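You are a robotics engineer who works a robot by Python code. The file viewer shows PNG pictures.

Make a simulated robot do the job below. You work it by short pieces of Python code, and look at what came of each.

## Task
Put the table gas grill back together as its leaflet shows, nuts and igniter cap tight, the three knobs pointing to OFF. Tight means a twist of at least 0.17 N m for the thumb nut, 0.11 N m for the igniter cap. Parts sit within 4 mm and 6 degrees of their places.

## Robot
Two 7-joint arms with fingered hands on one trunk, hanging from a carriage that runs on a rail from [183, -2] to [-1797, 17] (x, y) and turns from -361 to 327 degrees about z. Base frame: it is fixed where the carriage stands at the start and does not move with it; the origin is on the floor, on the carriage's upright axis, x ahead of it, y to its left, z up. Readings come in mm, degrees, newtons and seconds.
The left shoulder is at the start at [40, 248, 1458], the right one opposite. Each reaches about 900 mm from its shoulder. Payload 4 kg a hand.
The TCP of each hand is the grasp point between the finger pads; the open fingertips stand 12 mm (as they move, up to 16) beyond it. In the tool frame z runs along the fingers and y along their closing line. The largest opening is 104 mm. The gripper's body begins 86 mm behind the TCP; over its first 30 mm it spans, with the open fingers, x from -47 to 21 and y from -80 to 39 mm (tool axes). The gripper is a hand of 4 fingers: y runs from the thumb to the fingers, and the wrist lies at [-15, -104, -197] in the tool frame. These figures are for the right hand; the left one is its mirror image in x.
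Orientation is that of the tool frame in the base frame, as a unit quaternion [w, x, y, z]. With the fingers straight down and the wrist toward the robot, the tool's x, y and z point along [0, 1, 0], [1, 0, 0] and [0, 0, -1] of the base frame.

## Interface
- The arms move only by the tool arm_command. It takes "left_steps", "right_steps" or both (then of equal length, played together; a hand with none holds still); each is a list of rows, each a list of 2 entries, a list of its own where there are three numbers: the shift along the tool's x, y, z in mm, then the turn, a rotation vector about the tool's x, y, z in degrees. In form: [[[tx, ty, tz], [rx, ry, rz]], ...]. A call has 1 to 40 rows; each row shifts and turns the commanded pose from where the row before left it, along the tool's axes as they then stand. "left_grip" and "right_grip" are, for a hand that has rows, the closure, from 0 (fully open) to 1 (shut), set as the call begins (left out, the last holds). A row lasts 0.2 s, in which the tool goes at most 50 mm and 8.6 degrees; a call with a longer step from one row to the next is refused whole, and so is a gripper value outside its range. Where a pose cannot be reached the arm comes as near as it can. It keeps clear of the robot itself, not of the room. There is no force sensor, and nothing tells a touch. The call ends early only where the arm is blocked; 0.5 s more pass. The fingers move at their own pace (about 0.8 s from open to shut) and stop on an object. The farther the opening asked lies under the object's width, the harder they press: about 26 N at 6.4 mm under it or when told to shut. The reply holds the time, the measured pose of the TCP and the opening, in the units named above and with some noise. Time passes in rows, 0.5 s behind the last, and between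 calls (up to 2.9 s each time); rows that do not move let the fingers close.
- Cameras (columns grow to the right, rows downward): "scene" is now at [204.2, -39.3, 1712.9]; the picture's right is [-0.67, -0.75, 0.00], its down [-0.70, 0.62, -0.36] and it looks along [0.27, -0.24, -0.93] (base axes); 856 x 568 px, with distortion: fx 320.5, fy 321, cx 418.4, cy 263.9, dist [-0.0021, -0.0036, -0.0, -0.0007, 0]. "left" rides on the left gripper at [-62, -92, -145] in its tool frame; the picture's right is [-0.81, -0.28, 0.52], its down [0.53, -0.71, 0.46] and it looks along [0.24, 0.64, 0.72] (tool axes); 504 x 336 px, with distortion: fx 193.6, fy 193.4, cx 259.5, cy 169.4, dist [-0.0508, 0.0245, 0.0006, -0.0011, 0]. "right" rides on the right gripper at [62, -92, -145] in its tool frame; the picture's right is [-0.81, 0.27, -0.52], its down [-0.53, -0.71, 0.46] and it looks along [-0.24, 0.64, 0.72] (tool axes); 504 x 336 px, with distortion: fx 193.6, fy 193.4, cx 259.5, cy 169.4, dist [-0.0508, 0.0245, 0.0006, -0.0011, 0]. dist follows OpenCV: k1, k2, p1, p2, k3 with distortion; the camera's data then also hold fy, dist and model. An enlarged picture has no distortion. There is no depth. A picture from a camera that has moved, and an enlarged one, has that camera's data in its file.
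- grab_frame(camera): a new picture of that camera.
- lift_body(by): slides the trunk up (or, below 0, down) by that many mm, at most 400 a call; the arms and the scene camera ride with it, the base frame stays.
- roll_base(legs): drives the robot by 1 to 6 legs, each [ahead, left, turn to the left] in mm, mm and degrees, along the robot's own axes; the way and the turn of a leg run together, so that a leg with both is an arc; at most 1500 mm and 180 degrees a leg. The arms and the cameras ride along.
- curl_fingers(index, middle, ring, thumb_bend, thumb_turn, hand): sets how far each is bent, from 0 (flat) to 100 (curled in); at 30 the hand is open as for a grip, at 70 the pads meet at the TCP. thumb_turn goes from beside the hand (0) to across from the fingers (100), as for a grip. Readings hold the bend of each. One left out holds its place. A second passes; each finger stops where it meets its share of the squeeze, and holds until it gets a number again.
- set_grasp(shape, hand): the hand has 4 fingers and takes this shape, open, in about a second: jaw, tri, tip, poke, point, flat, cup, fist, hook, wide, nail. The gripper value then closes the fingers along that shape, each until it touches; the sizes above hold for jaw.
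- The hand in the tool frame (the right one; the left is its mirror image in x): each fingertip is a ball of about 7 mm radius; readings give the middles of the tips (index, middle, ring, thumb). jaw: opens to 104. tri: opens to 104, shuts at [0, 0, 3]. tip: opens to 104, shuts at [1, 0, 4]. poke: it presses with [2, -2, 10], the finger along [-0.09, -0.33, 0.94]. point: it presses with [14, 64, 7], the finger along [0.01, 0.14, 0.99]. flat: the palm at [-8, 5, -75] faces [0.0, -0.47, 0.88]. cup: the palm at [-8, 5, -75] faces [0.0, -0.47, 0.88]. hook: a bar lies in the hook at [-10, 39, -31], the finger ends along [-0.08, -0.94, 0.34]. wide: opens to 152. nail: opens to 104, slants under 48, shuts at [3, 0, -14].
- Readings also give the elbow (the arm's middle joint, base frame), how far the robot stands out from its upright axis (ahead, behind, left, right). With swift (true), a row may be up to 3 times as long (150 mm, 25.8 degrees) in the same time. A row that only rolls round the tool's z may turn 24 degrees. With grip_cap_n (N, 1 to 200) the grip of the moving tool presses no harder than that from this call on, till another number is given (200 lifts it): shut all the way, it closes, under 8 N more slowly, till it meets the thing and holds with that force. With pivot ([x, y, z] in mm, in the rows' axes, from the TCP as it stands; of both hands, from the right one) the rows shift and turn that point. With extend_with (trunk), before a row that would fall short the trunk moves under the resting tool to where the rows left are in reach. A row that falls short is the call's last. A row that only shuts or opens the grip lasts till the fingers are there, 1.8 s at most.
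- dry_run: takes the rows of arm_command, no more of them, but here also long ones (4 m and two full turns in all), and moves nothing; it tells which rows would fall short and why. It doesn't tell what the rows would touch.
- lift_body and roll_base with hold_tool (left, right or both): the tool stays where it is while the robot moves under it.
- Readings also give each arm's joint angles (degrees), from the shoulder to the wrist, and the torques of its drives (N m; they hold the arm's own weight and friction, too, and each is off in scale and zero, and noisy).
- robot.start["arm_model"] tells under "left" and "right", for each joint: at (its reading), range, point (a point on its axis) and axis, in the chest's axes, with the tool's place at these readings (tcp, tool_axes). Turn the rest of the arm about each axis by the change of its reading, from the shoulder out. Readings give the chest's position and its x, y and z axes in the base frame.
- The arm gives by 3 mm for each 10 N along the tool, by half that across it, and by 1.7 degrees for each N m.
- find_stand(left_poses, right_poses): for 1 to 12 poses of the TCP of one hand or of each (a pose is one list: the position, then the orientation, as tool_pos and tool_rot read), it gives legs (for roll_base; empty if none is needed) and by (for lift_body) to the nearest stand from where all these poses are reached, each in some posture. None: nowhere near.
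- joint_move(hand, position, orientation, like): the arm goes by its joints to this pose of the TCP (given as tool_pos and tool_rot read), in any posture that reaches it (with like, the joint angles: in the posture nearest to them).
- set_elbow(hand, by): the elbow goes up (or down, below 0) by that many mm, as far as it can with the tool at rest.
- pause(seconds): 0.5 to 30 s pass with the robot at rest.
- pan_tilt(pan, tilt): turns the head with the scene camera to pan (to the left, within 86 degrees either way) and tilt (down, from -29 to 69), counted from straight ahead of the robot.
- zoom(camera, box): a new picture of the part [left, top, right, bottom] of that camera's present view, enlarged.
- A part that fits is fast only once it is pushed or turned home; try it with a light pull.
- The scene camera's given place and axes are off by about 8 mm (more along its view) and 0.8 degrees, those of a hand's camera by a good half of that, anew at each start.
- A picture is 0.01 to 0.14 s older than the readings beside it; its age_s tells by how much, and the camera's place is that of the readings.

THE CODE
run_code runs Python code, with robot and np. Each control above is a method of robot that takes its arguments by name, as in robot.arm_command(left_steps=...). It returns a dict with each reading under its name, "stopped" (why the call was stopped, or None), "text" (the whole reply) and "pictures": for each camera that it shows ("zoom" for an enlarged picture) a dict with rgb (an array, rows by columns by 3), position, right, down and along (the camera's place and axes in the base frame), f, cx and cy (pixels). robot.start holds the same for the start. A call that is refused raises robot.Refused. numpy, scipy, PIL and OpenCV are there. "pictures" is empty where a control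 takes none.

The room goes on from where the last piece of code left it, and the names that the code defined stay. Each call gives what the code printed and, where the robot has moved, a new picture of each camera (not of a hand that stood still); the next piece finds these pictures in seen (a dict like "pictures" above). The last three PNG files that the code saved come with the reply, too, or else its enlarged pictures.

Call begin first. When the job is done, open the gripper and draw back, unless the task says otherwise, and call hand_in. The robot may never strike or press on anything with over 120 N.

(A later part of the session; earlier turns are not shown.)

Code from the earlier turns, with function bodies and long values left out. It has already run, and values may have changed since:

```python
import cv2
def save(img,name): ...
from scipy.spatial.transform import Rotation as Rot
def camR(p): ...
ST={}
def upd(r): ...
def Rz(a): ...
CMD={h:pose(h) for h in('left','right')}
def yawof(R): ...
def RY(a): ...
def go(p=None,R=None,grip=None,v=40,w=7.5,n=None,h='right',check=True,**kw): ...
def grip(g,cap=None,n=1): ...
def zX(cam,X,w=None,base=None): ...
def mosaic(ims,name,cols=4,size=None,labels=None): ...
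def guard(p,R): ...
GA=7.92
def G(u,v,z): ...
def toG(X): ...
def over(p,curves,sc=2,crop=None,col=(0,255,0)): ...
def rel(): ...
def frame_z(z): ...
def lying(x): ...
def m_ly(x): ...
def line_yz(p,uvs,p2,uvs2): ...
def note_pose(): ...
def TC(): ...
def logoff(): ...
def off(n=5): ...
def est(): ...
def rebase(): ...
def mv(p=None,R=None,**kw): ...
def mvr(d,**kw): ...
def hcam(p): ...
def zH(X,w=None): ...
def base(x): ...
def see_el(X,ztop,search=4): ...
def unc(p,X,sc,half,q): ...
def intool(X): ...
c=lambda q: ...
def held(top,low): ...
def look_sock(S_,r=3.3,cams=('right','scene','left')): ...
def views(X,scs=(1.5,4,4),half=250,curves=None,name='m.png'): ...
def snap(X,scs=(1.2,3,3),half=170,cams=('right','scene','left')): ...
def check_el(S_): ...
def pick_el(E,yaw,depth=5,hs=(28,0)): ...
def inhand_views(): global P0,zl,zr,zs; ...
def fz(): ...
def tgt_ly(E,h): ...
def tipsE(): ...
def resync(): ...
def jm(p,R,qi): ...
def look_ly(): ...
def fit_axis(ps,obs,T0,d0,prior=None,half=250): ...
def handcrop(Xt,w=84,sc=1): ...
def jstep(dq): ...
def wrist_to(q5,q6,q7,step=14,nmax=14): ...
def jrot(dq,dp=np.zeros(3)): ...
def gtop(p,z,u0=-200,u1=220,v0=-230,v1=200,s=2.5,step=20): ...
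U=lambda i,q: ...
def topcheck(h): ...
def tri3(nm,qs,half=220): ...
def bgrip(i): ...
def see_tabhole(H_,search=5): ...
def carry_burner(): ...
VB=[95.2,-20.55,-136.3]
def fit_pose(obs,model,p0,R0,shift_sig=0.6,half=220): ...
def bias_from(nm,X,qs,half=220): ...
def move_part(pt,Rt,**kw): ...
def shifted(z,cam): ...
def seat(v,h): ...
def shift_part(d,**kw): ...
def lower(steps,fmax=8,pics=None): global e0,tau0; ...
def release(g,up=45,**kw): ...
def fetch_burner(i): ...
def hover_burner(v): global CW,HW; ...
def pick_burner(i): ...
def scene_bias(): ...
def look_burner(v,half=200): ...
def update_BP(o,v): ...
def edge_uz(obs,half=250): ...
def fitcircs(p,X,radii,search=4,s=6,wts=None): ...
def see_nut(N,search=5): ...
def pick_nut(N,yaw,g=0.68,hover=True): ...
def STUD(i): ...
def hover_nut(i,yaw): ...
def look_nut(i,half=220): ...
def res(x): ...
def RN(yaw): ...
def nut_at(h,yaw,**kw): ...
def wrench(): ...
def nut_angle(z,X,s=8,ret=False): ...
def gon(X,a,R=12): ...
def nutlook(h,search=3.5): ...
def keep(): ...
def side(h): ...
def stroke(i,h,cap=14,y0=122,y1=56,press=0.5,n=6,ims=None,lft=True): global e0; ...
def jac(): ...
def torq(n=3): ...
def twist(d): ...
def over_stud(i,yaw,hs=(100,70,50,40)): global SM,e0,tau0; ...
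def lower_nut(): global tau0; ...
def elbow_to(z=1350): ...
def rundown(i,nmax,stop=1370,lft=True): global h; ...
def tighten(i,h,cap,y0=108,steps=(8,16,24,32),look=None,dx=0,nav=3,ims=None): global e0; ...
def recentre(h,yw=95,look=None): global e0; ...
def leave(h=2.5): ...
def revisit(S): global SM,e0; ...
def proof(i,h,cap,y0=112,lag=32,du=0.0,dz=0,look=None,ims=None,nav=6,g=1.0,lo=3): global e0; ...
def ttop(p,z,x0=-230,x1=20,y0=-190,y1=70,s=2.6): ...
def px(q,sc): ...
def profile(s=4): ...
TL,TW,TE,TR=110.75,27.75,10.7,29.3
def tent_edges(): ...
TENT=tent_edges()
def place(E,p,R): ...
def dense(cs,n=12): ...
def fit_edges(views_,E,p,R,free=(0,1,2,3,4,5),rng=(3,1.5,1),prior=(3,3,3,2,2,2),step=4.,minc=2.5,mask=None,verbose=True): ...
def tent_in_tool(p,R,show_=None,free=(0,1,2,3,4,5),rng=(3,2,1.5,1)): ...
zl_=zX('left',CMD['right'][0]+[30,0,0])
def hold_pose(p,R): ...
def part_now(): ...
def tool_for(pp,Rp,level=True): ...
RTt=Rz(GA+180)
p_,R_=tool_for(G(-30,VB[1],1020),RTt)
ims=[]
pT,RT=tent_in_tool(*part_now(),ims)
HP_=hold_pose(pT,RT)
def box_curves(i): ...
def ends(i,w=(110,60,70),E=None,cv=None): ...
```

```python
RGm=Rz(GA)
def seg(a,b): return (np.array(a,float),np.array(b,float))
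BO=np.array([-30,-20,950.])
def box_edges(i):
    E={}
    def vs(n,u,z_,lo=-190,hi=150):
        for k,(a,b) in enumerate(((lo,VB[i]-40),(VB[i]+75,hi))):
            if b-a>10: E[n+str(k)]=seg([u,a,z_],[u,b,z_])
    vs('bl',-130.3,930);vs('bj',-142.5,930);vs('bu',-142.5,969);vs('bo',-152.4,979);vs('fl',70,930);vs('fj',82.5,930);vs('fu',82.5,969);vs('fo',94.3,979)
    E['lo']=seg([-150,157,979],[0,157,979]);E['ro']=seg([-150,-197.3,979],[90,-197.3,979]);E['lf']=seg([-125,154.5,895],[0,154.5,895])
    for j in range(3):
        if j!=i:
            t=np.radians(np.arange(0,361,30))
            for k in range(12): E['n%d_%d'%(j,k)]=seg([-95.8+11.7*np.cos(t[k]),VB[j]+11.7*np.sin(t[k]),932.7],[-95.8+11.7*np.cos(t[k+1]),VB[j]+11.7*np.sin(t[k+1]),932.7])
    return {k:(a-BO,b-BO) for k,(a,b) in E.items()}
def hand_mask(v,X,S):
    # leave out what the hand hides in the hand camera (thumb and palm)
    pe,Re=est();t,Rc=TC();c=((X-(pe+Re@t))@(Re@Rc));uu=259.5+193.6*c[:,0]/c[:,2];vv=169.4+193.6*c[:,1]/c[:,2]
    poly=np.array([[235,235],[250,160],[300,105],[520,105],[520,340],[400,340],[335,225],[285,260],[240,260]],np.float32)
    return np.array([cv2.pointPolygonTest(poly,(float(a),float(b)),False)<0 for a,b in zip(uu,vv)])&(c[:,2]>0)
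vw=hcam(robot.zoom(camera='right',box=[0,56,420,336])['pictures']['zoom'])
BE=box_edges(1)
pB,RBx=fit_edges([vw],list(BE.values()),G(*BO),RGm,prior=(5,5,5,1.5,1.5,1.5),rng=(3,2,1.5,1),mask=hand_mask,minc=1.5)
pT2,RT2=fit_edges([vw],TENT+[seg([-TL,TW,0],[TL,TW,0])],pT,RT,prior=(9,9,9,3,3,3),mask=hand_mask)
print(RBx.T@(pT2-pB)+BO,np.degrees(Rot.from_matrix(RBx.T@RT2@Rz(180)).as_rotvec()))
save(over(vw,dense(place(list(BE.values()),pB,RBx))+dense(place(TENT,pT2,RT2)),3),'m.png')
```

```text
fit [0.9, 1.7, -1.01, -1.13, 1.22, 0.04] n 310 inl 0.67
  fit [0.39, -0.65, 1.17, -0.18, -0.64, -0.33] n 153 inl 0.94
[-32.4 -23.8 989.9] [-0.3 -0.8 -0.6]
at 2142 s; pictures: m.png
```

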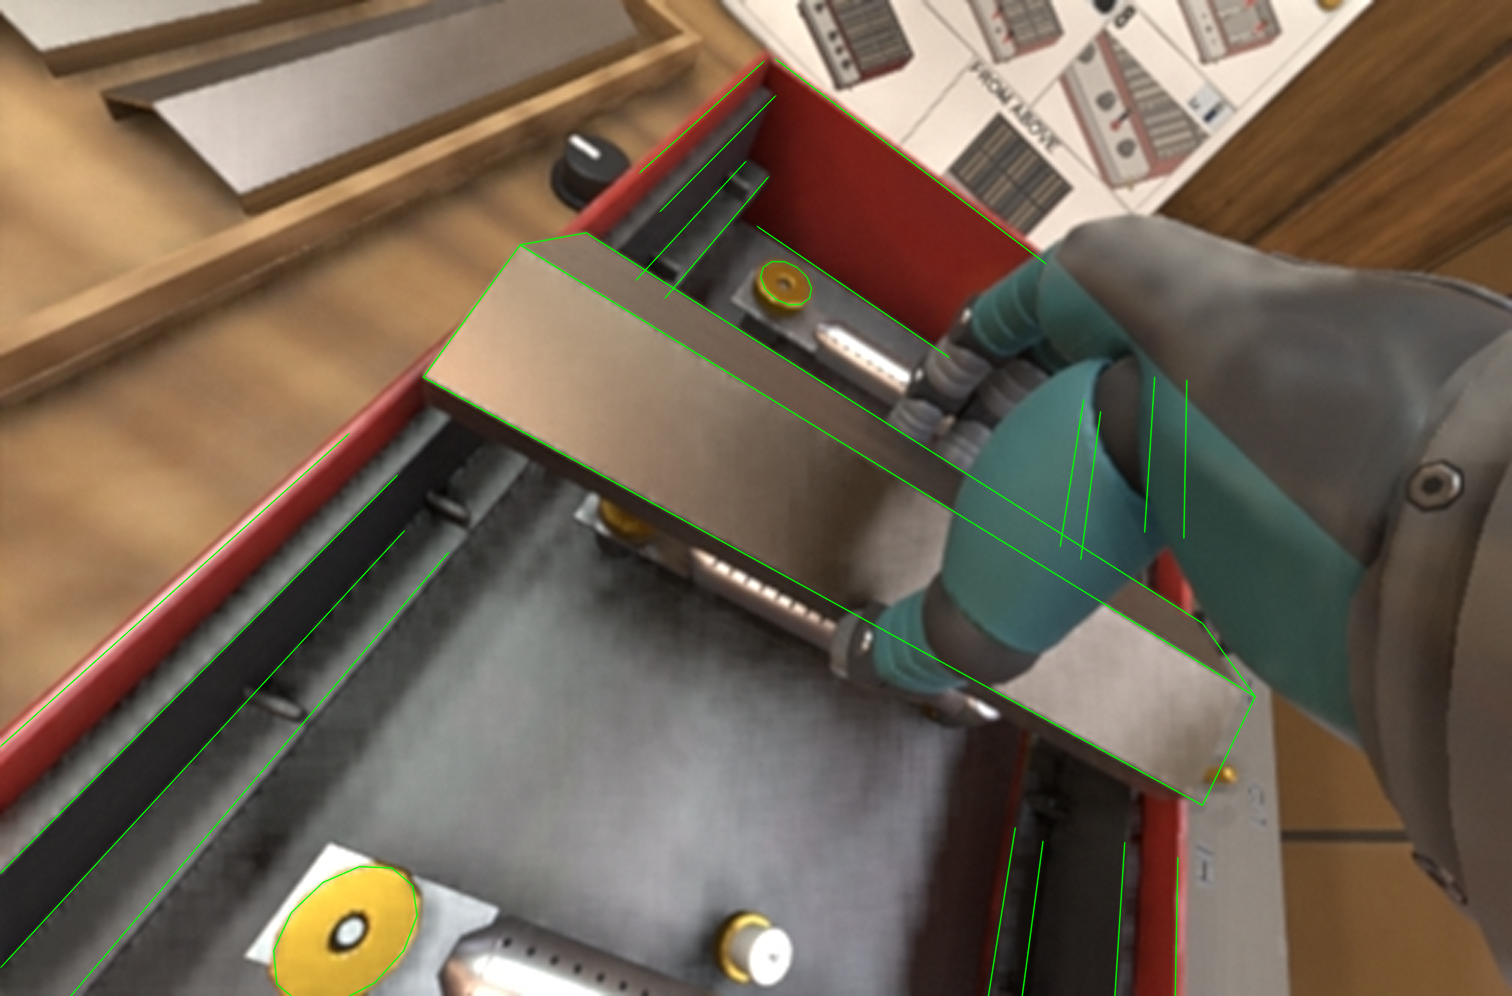

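```python
def box2(i):
    E=[]
    for a,b in ((-190,VB[i]-75),(VB[i]+45,150)):
        if b-a>10: E+=[seg([70,a,930],[70,b,930]),seg([82.5,a,969],[82.5,b,969]),seg([94.3,a,979],[94.3,b,979]),seg([-130.3,a,930],[-130.3,b,930])]
    E+=[seg([-150,157,979],[90,157,979])]
    for j in range(3):
        if j!=i:
            t=np.radians(np.arange(0,361,30))
            for k in range(12): E.append(seg([-95.8+11.7*np.cos(t[k]),VB[j]+11.7*np.sin(t[k]),932.7],[-95.8+11.7*np.cos(t[k+1]),VB[j]+11.7*np.sin(t[k+1]),932.7]))
    return [(a-BO,b-BO) for a,b in E]
ims=[]
for cam,w in(('scene',165),('left',175)):
    v=zX(cam,G(-30,-20,960),w);E=box2(1)
    pb,Rb=fit_edges([v],E,G(*BO),RGm,free=(0,1,5),prior=(5,5,5,1,1,1),rng=(4,3,2,1.5),minc=1.5)
    pt,Rt=fit_edges([v],TENT,np.r_[pT[:2]+(pb-G(*BO))[:2],989.5],RTt,free=(0,1,5),prior=(9,9,9,3,3,3),rng=(4,3,2,1))
    print(cam,Rb.T@(pt-pb)+BO,np.degrees(Rot.from_matrix(Rb.T@Rt@Rz(180)).as_rotvec()))
    ims.append(over(v,dense(place(E,pb,Rb))+dense(place(TENT,pt,Rt)),1.1 if cam=='scene' else 1.87))
mosaic(ims,'m.png',2)
```

```text
fit [-0.03, -1.33, 0.0, 0.0, 0.0, -0.09] n 298 inl 0.68
  fit [-2.34, 1.25, 0.0, 0.0, 0.0, -0.74] n 167 inl 0.80
scene [-32.8 -19.3 989.5] [ 0.   0.  -0.6]
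  fit [-0.48, 2.1, 0.0, 0.0, 0.0, 0.09] n 226 inl 0.65
  fit [-2.33, 2.3, 0.0, 0.0, 0.0, -0.27] n 192 inl 0.70
left [-32.6 -18.3 989.5] [ 0.   0.  -0.4]
at 2142 s; pictures: m.png
```

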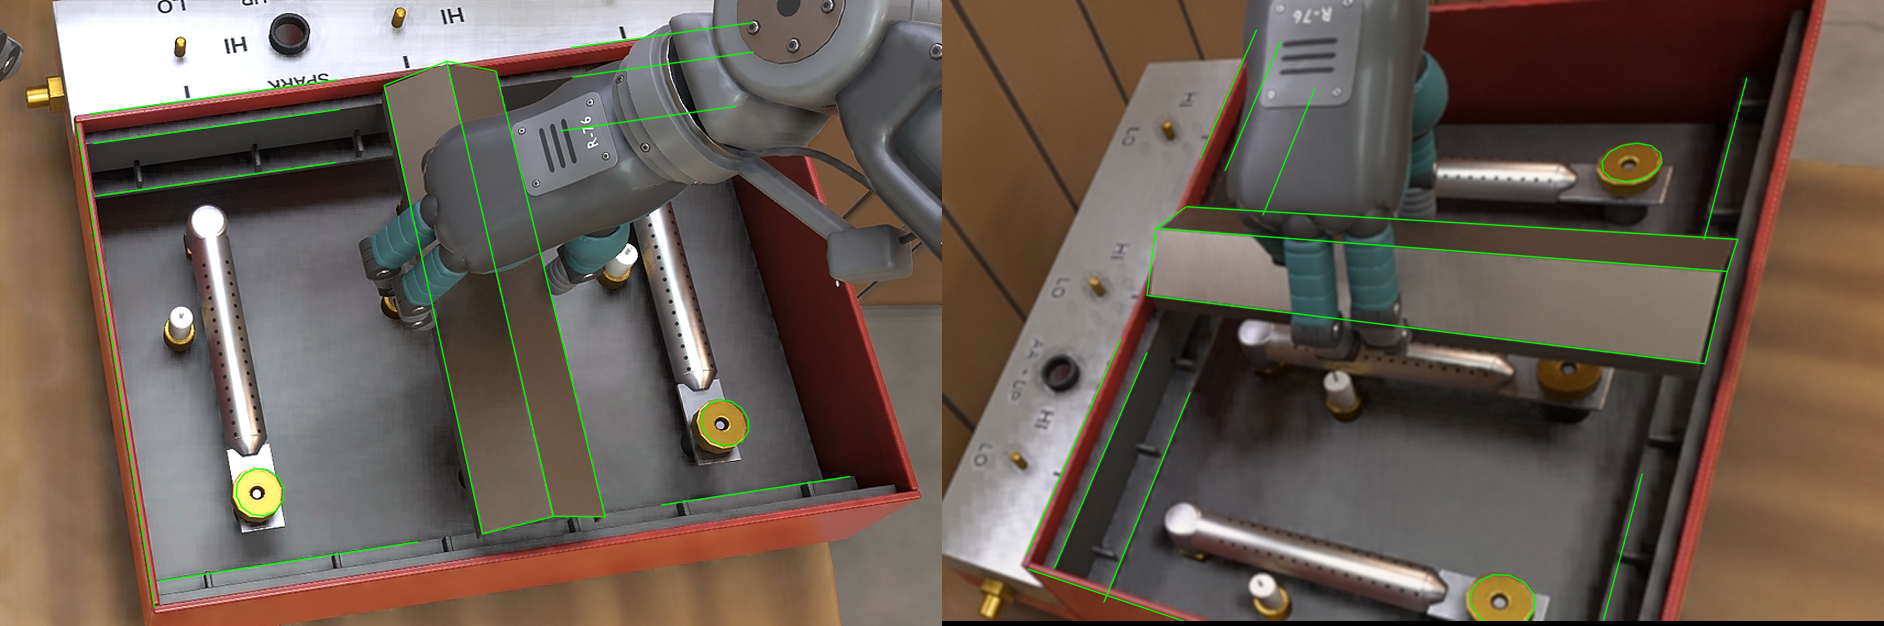

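```python
def recam(v,pb,Rb):
    """move the camera so that the fitted box lands on its nominal pose"""
    D=RGm@Rb.T;q=dict(v);q['position']=G(*BO)+D@(v['position']-pb)
    for k in('right','down','along'): q[k]=D@np.array(v[k])
    q['cam_']=v.get('cam_');return q
def views3(i,BEh=None,E2=None,cams=('right','scene','left')):
    out=[]
    for cam in cams:
        if cam=='right':
            v=hcam(robot.zoom(camera='right',box=[0,56,420,336])['pictures']['zoom']);E=BEh or list(box_edges(i).values())
            pb,Rb=fit_edges([v],E,G(*BO),RGm,prior=(5,5,5,1.5,1.5,1.5),rng=(3,2,1.5,1),mask=hand_mask,minc=1.5,verbose=False)
            v['hm']=v.copy()
        else:
            v=zX(cam,G(-30,(VB[i]-20)/2,960),165 if cam=='scene' else 175);E=E2 or box2(i)
            pb,Rb=fit_edges([v],E,G(*BO),RGm,free=(0,1,5),prior=(5,5,5,1,1,1),rng=(4,3,2,1.5),minc=1.5,verbose=False)
        v['cam_']=cam;q=recam(v,pb,Rb);q['E']=E;q['sh']=pb-G(*BO);out.append(q)
    return out
def mask3(v,X,S):
    if v.get('cam_')!='right': return np.ones(len(X),bool)
    c=(X-v['position'])@camR(v);r=v['hm'];Xo=r['position']+c@camR(r).T;return hand_mask(r,Xo,S)
def relpose(i,E,p0,R0,Rt,cams=('right','scene','left'),rng=(5,3,2,1.2),pic=True,**kw):
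    vs=views3(i,cams=cams,**kw);p,R=fit_edges(vs,E,p0,R0,prior=(9,9,9,2,2,2),rng=rng,mask=mask3)
    rv=np.degrees(Rot.from_matrix(RGm.T@R@Rt.T@RGm).as_rotvec());print('  part at',toG(p),'rot',rv,'cam shifts',[np.round(v['sh'],1).tolist() for v in vs])
    if pic: mosaic([cv2.resize(over(v,dense(place(v['E'],G(*BO),RGm))+dense(place(E,p,R)),1.6 if v['cam_']!='scene' else 0.942),(806,534)) for v in vs],'m.png',2)
    return p,R
PP=relpose(1,TENT,G(-31.5,-20.8,985.5),RTt,RTt)
def part_to(p,R=None,**kw):
    global PP
    p0,R0=PP;R=R0 if R is None else R;D=R@R0.T;pc,Rc=CMD['right'];pn=p+D@(pc-p0);guard(pn,D@Rc);go(pn,D@Rc,**kw);PP=(np.array(p,float),R);return logoff()
part_to(G(-30,VB[1],974),RTt,v=4)
PP=relpose(1,TENT,*PP,RTt)
```

```text
fit [-0.56, -0.09, 0.06, -0.26, -0.16, -0.51] n 465 inl 0.59
  part at [-32.1 -20.8 985.6] rot [-0.3 -0.1 -0.5] cam shifts [[0.9, 1.7, -1.1], [-0.0, -1.3, 0.0], [-0.2, 2.1, 0.0]]
  fit [1.61, -0.13, 0.55, 0.61, -0.1, 0.65] n 447 inl 0.54
  part at [-28.4 -20.9 974.6] rot [ 0.6 -0.2  0.6] cam shifts [[0.5, 1.8, -0.9], [-0.0, -1.3, 0.0], [-0.3, 1.9, 0.0]]
at 2143 s; pictures: scene, right, m.png
```

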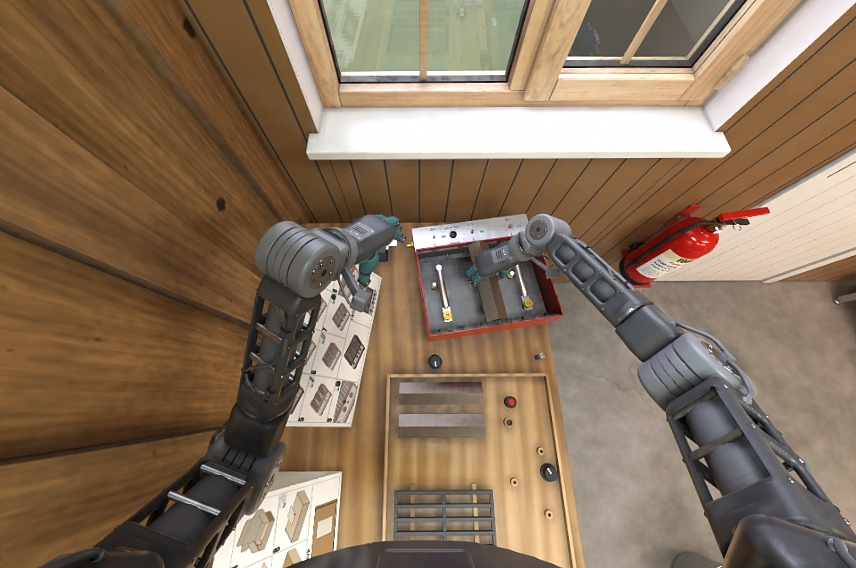

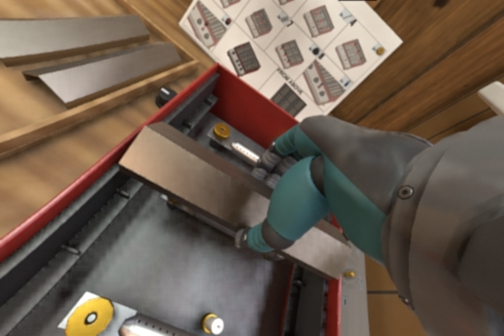

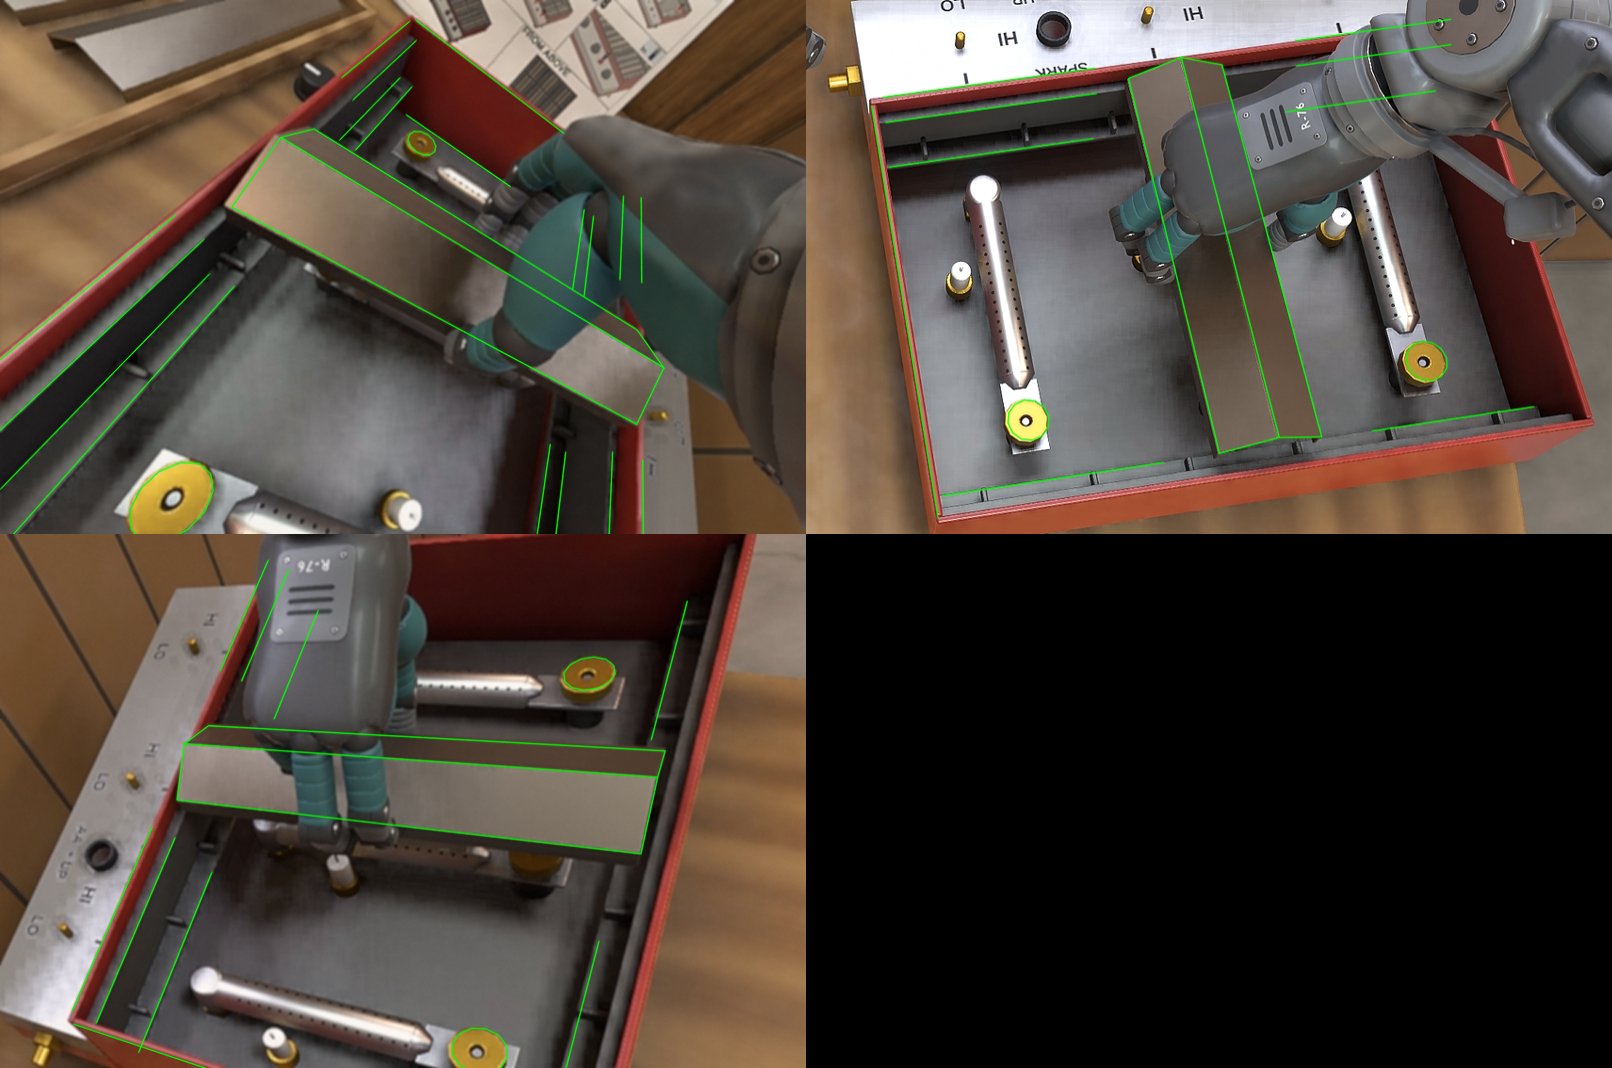

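```python
def toward(i,z_,Rt,gain=0.7,u0=-30,v0=None,**kw):
    p0,R0=PP;tg=G(u0,VB[i] if v0 is None else v0,z_);p=p0+(tg-p0)*[gain,gain,1];R=Rot.from_rotvec(gain*Rot.from_matrix(Rt@R0.T).as_rotvec()).as_matrix()@R0
    return part_to(p,R,**kw)
toward(1,972,RTt,v=2);PP=relpose(1,TENT,*PP,RTt,pic=False);tau0=torq(2)
toward(1,968.5,RTt,v=2);print(fz());PP=relpose(1,TENT,*PP,RTt,pic=False)
if abs(toG(PP[0])[0]+30)<1.2:
    toward(1,964,RTt,v=2);print(fz());PP=relpose(1,TENT,*PP,RTt)
```

```text
fit [-0.61, 0.45, -1.31, 0.79, 0.27, 0.57] n 448 inl 0.52
  part at [-30.1 -20.1 970.7] rot [1.  0.1 0.8] cam shifts [[1.4, 1.8, 0.0], [0.1, -1.3, 0.0], [-0.3, 1.9, 0.0]]
[-0.  -0.2  0.4]
  fit [0.82, -0.63, 0.02, -0.1, 0.23, -0.04] n 437 inl 0.53
  part at [-29.3 -21.2 968.5] rot [0.2 0.3 0.2] cam shifts [[0.7, 2.4, 0.2], [0.1, -1.3, 0.0], [-0.4, 2.1, 0.0]]
[-0.4 -0.1  0.2]
  fit [-0.84, -0.44, 0.19, 0.21, 0.19, -1.16] n 421 inl 0.59
  part at [-30.7 -21.1 964.2] rot [ 0.3  0.2 -1.1] cam shifts [[1.0, 2.9, 0.2], [0.0, -1.3, 0.0], [-0.2, 2.0, 0.0]]
at 2146 s; pictures: scene, right, m.png
```

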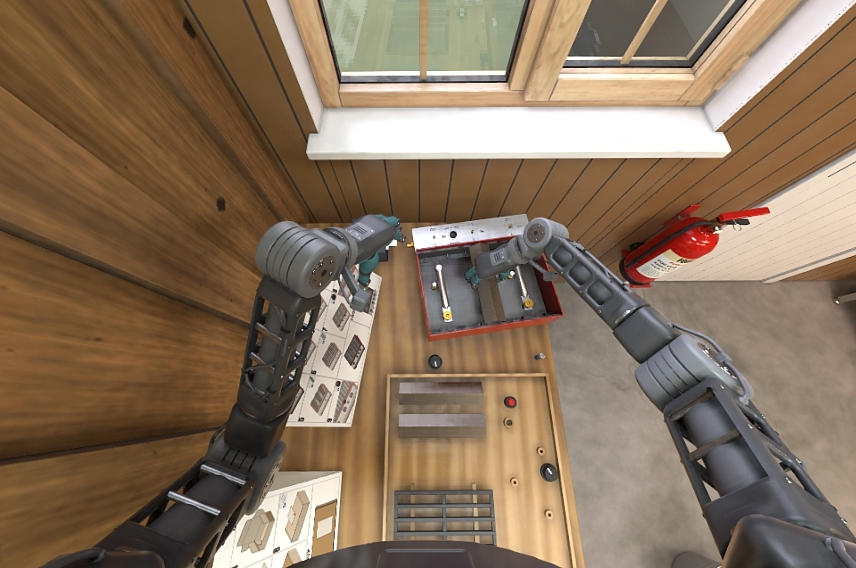

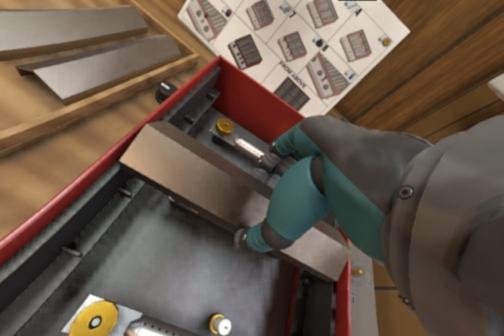

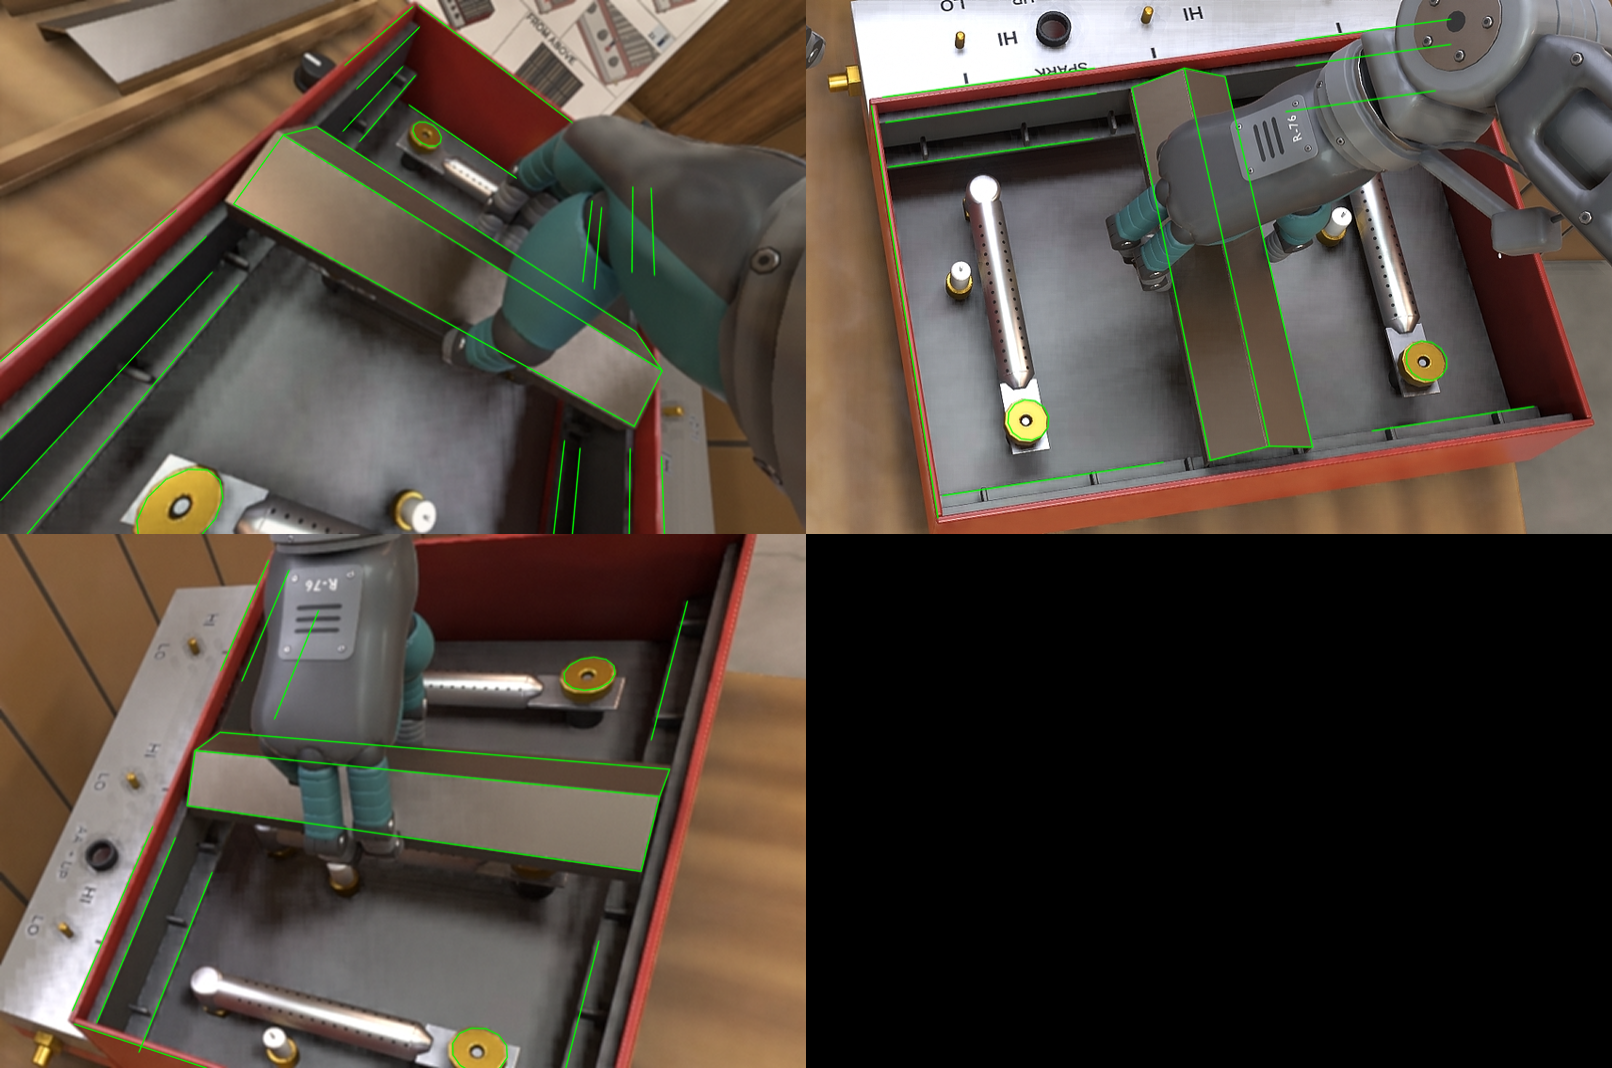

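```python
for z_ in(954,946,943.5):
    toward(1,z_,RTt,gain=0.55,v=3);print(fz());PP=relpose(1,TENT,*PP,RTt,pic=z_<944,rng=(3,2,1.2))
```

```text
[-0.1 -0.1  1.4]
  fit [-0.84, 1.63, 3.49, -2.08, 0.65, -0.18] n 458 inl 0.74
  part at [-30.9 -19.  957.5] rot [-1.8  1.  -0.7] cam shifts [[-0.5, 0.6, -1.5], [0.0, -1.3, 0.0], [-0.3, 1.9, 0.0]]
[ 0.2 -0.7  1.3]
  fit [-0.49, -0.95, 0.21, -0.44, -0.91, 0.27] n 461 inl 0.83
  part at [-31.  -20.8 946.2] rot [-1.4 -0.4 -0. ] cam shifts [[0.2, -0.4, 0.4], [0.1, -1.4, 0.0], [-0.5, 2.0, 0.0]]
[ 0.2 -0.8  1.2]
  fit [-0.37, 0.27, 1.12, 0.03, -0.27, 0.15] n 465 inl 0.83
  part at [-30.8 -20.3 944.6] rot [-0.6 -0.4  0.1] cam shifts [[0.5, -1.8, -0.1], [0.1, -1.3, 0.0], [-0.4, 2.0, 0.0]]
at 2149 s; pictures: scene, right, m.png
```

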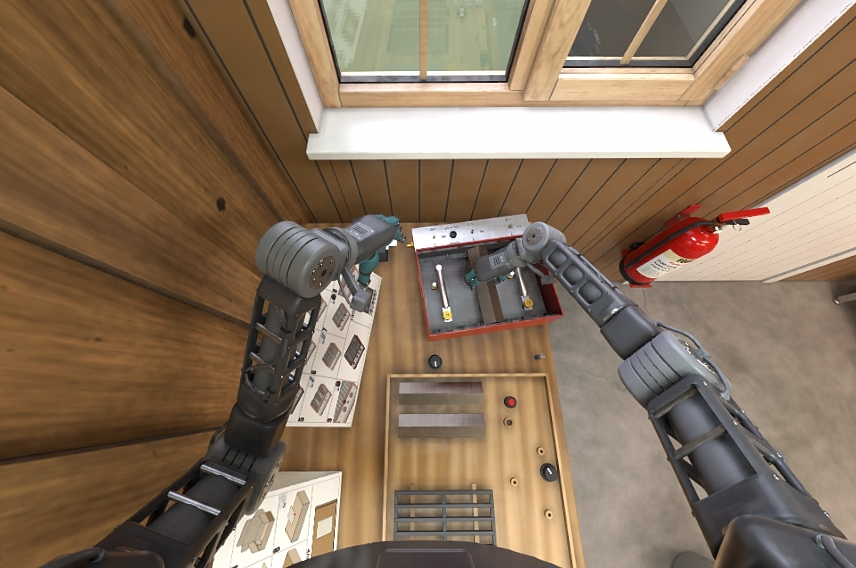

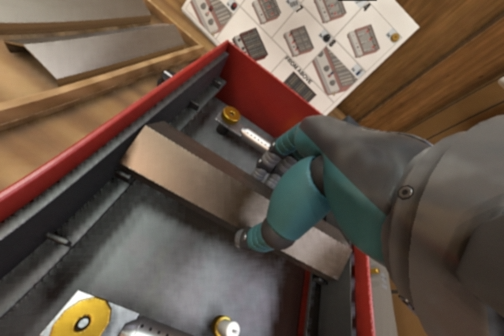

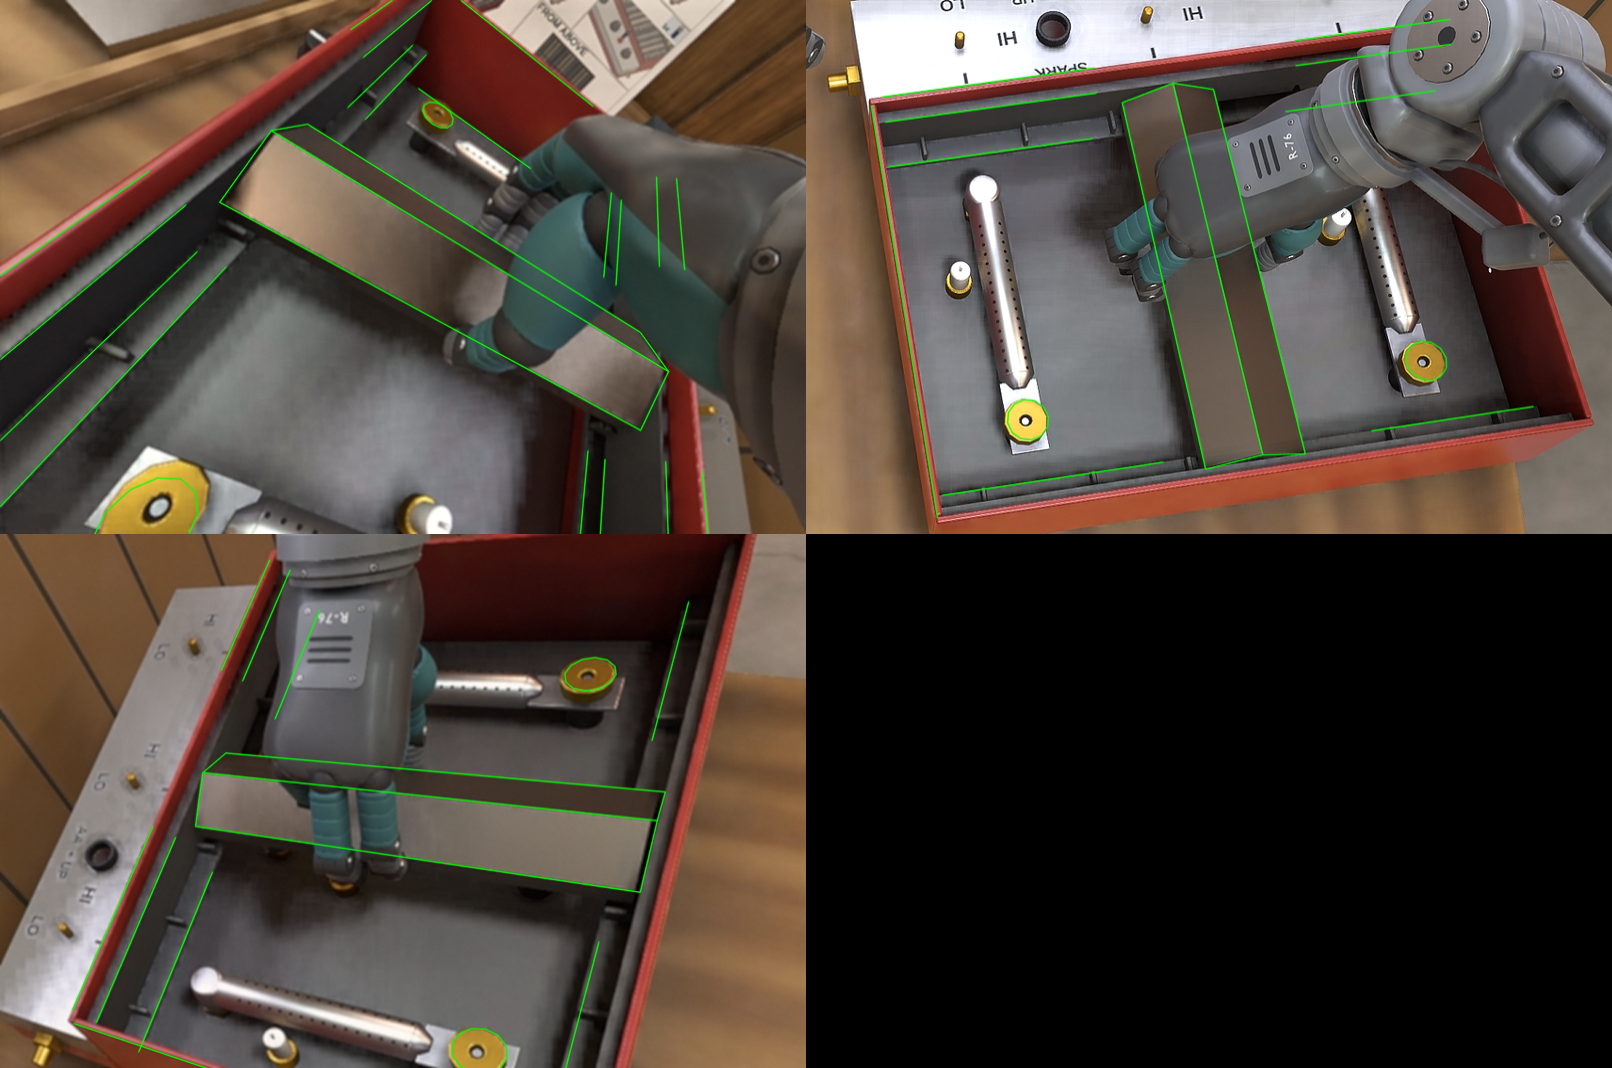

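```python
def tabs_look(i,name='m.png',sgn=1):
    out=[]
    for cam,u,s,w_ in(('right',-136,-sgn,84),('right',76,-sgn,84),('scene',76,1,45),('scene',-136,1,45),('left',76,1,60),('left',-136,1,60)):
        X=G(u,VB[i]+s*29,938);z=zH(X,w_) if cam=='right' else zX(cam,X,w_);out.append(cv2.resize(np.clip(255*(z['rgb']/255.)**0.6,0,255).astype(np.uint8),(504,334),interpolation=cv2.INTER_AREA))
    mosaic(out,name,3)
PP=relpose(1,TENT,*PP,RTt,cams=('scene','left'),pic=False,rng=(3,2,1.2))
toward(1,940,RTt,gain=0.4,v=2);print(fz());PP=relpose(1,TENT,*PP,RTt,cams=('scene','left'),pic=False,rng=(3,2,1.2))
tabs_look(1)
```

```text
fit [0.1, -0.23, -0.7, 0.25, -0.11, 0.07] n 349 inl 0.86
  part at [-30.7 -20.6 943.9] rot [-0.4 -0.6  0.2] cam shifts [[0.1, -1.3, 0.0], [-0.4, 2.0, 0.0]]
[ 0.6 -0.5  2.1]
  fit [-0.23, 1.23, 0.81, 0.05, -0.41, 0.26] n 346 inl 0.84
  part at [-30.5 -19.3 940.8] rot [-0.2 -0.8  0.4] cam shifts [[0.1, -1.3, 0.0], [-0.4, 1.8, 0.0]]
at 2150 s; pictures: scene, right, m.png
```

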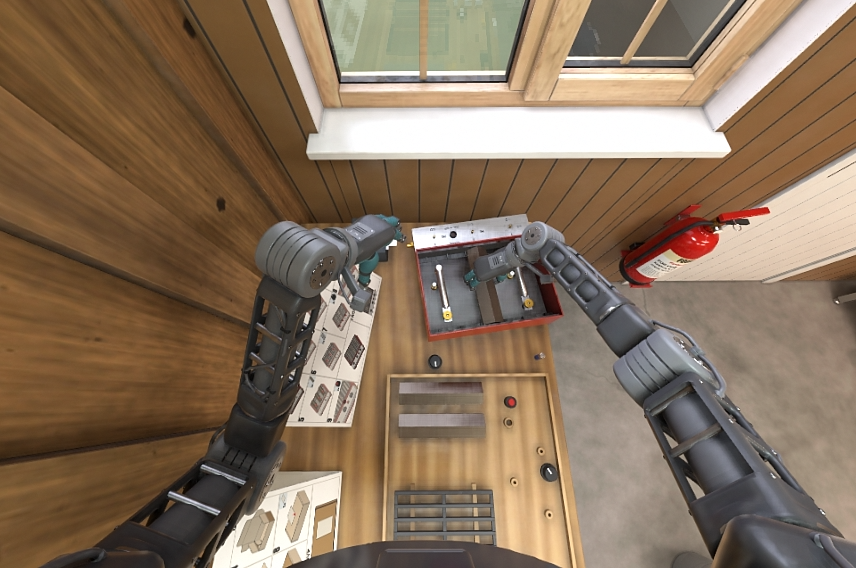

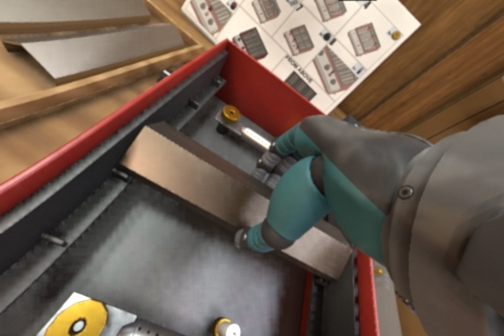

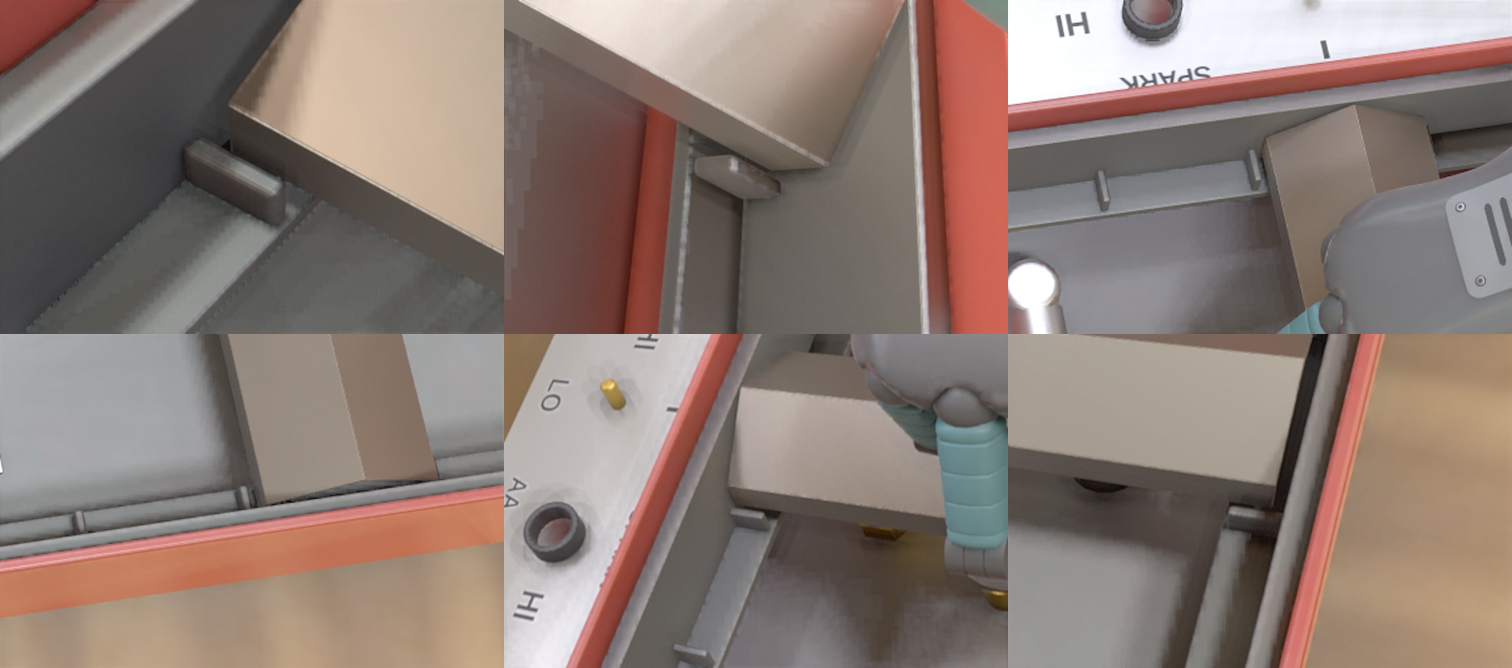

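```python
for z_ in(937,934,931,929.5):
    toward(1,z_,RTt,gain=0.3,v=2);f=fz();print(f);PP=relpose(1,TENT,*PP,RTt,cams=('scene','left'),pic=False,rng=(3,2,1.2))
    if f[2]>4.5: break
tabs_look(1)
```

```text
[ 0.8 -0.1  0.7]
  fit [-0.78, 0.27, 2.31, 0.3, -0.77, 0.02] n 344 inl 0.84
  part at [-31.1 -19.3 939.3] rot [ 0.  -1.3  0.3] cam shifts [[0.1, -1.4, 0.0], [0.2, 2.8, 0.0]]
[-1.3 -0.2  6.6]
  fit [-0.0, -0.17, 0.41, -0.05, -0.32, 0.25] n 347 inl 0.84
  part at [-30.8 -19.8 934.4] rot [-0.1 -1.2  0.4] cam shifts [[0.1, -1.2, 0.0], [0.1, 2.6, 0.0]]
at 2151 s; pictures: scene, right, m.png
```

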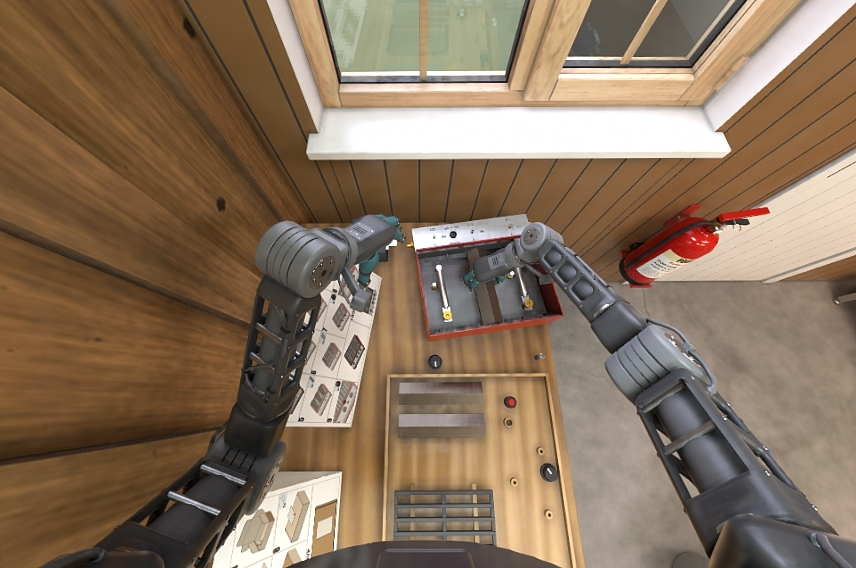

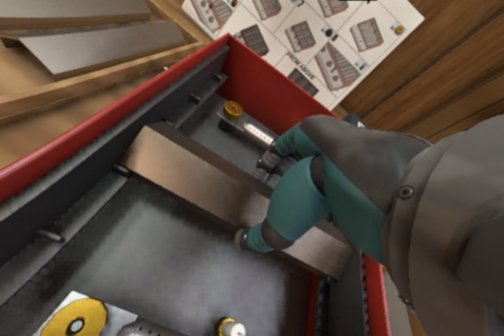

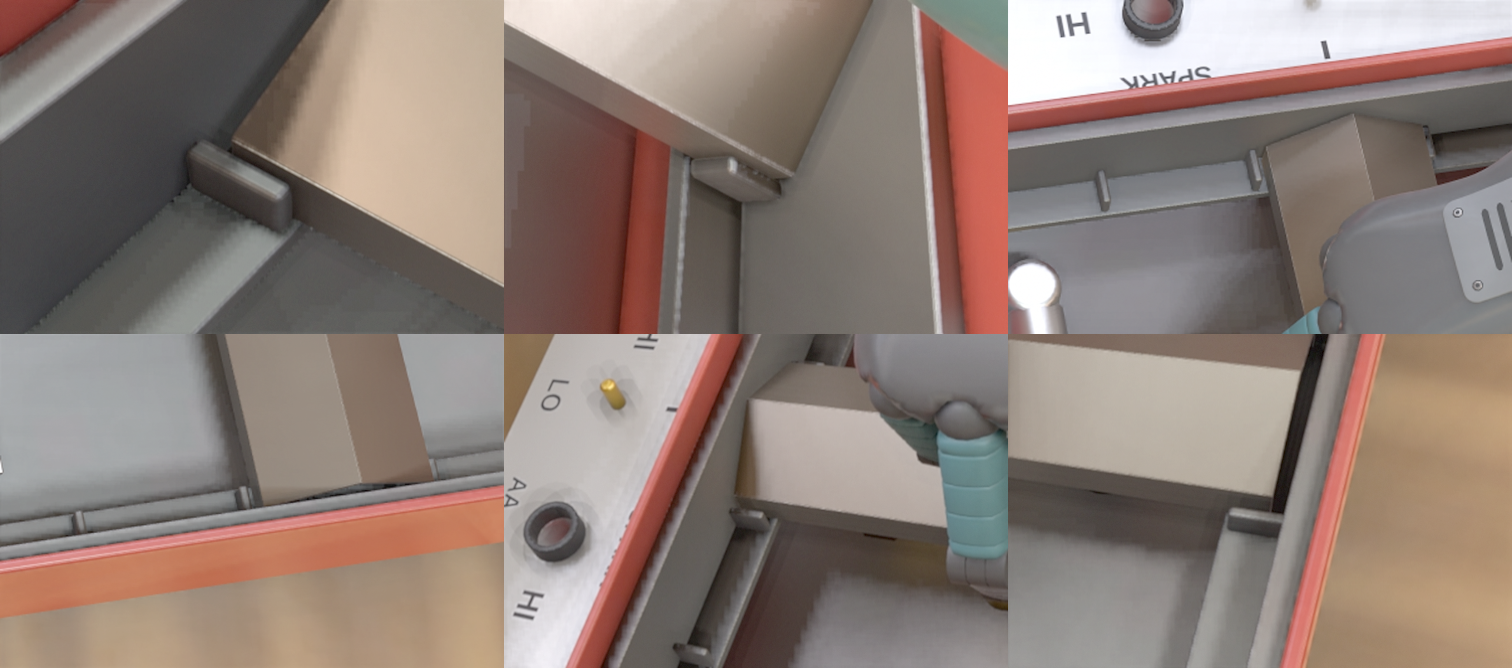

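```python
grip(0.4,n=3);print(fz());tabs_look(1,'a.png')
go(CMD['right'][0]+[0,0,25],v=8);go(CMD['right'][0]+[0,0,25],v=12);resync();mvr([0,0,12],v=6);mvr([0,0,12],v=6)
PP=relpose(1,TENT,G(-30,VB[1],931),RTt,RTt)
```

```text
[ 1.1 -0.4  3.6]
  fit [1.27, -1.61, -0.6, 0.24, 0.2, -0.3] n 464 inl 0.62
  part at [-29.  -22.3 930.4] rot [ 0.3  0.2 -0.3] cam shifts [[-0.1, 1.6, 0.2], [0.2, -1.3, 0.0], [0.3, 2.9, 0.0]]
at 2157 s; pictures: scene, right, a.png, m.png
```

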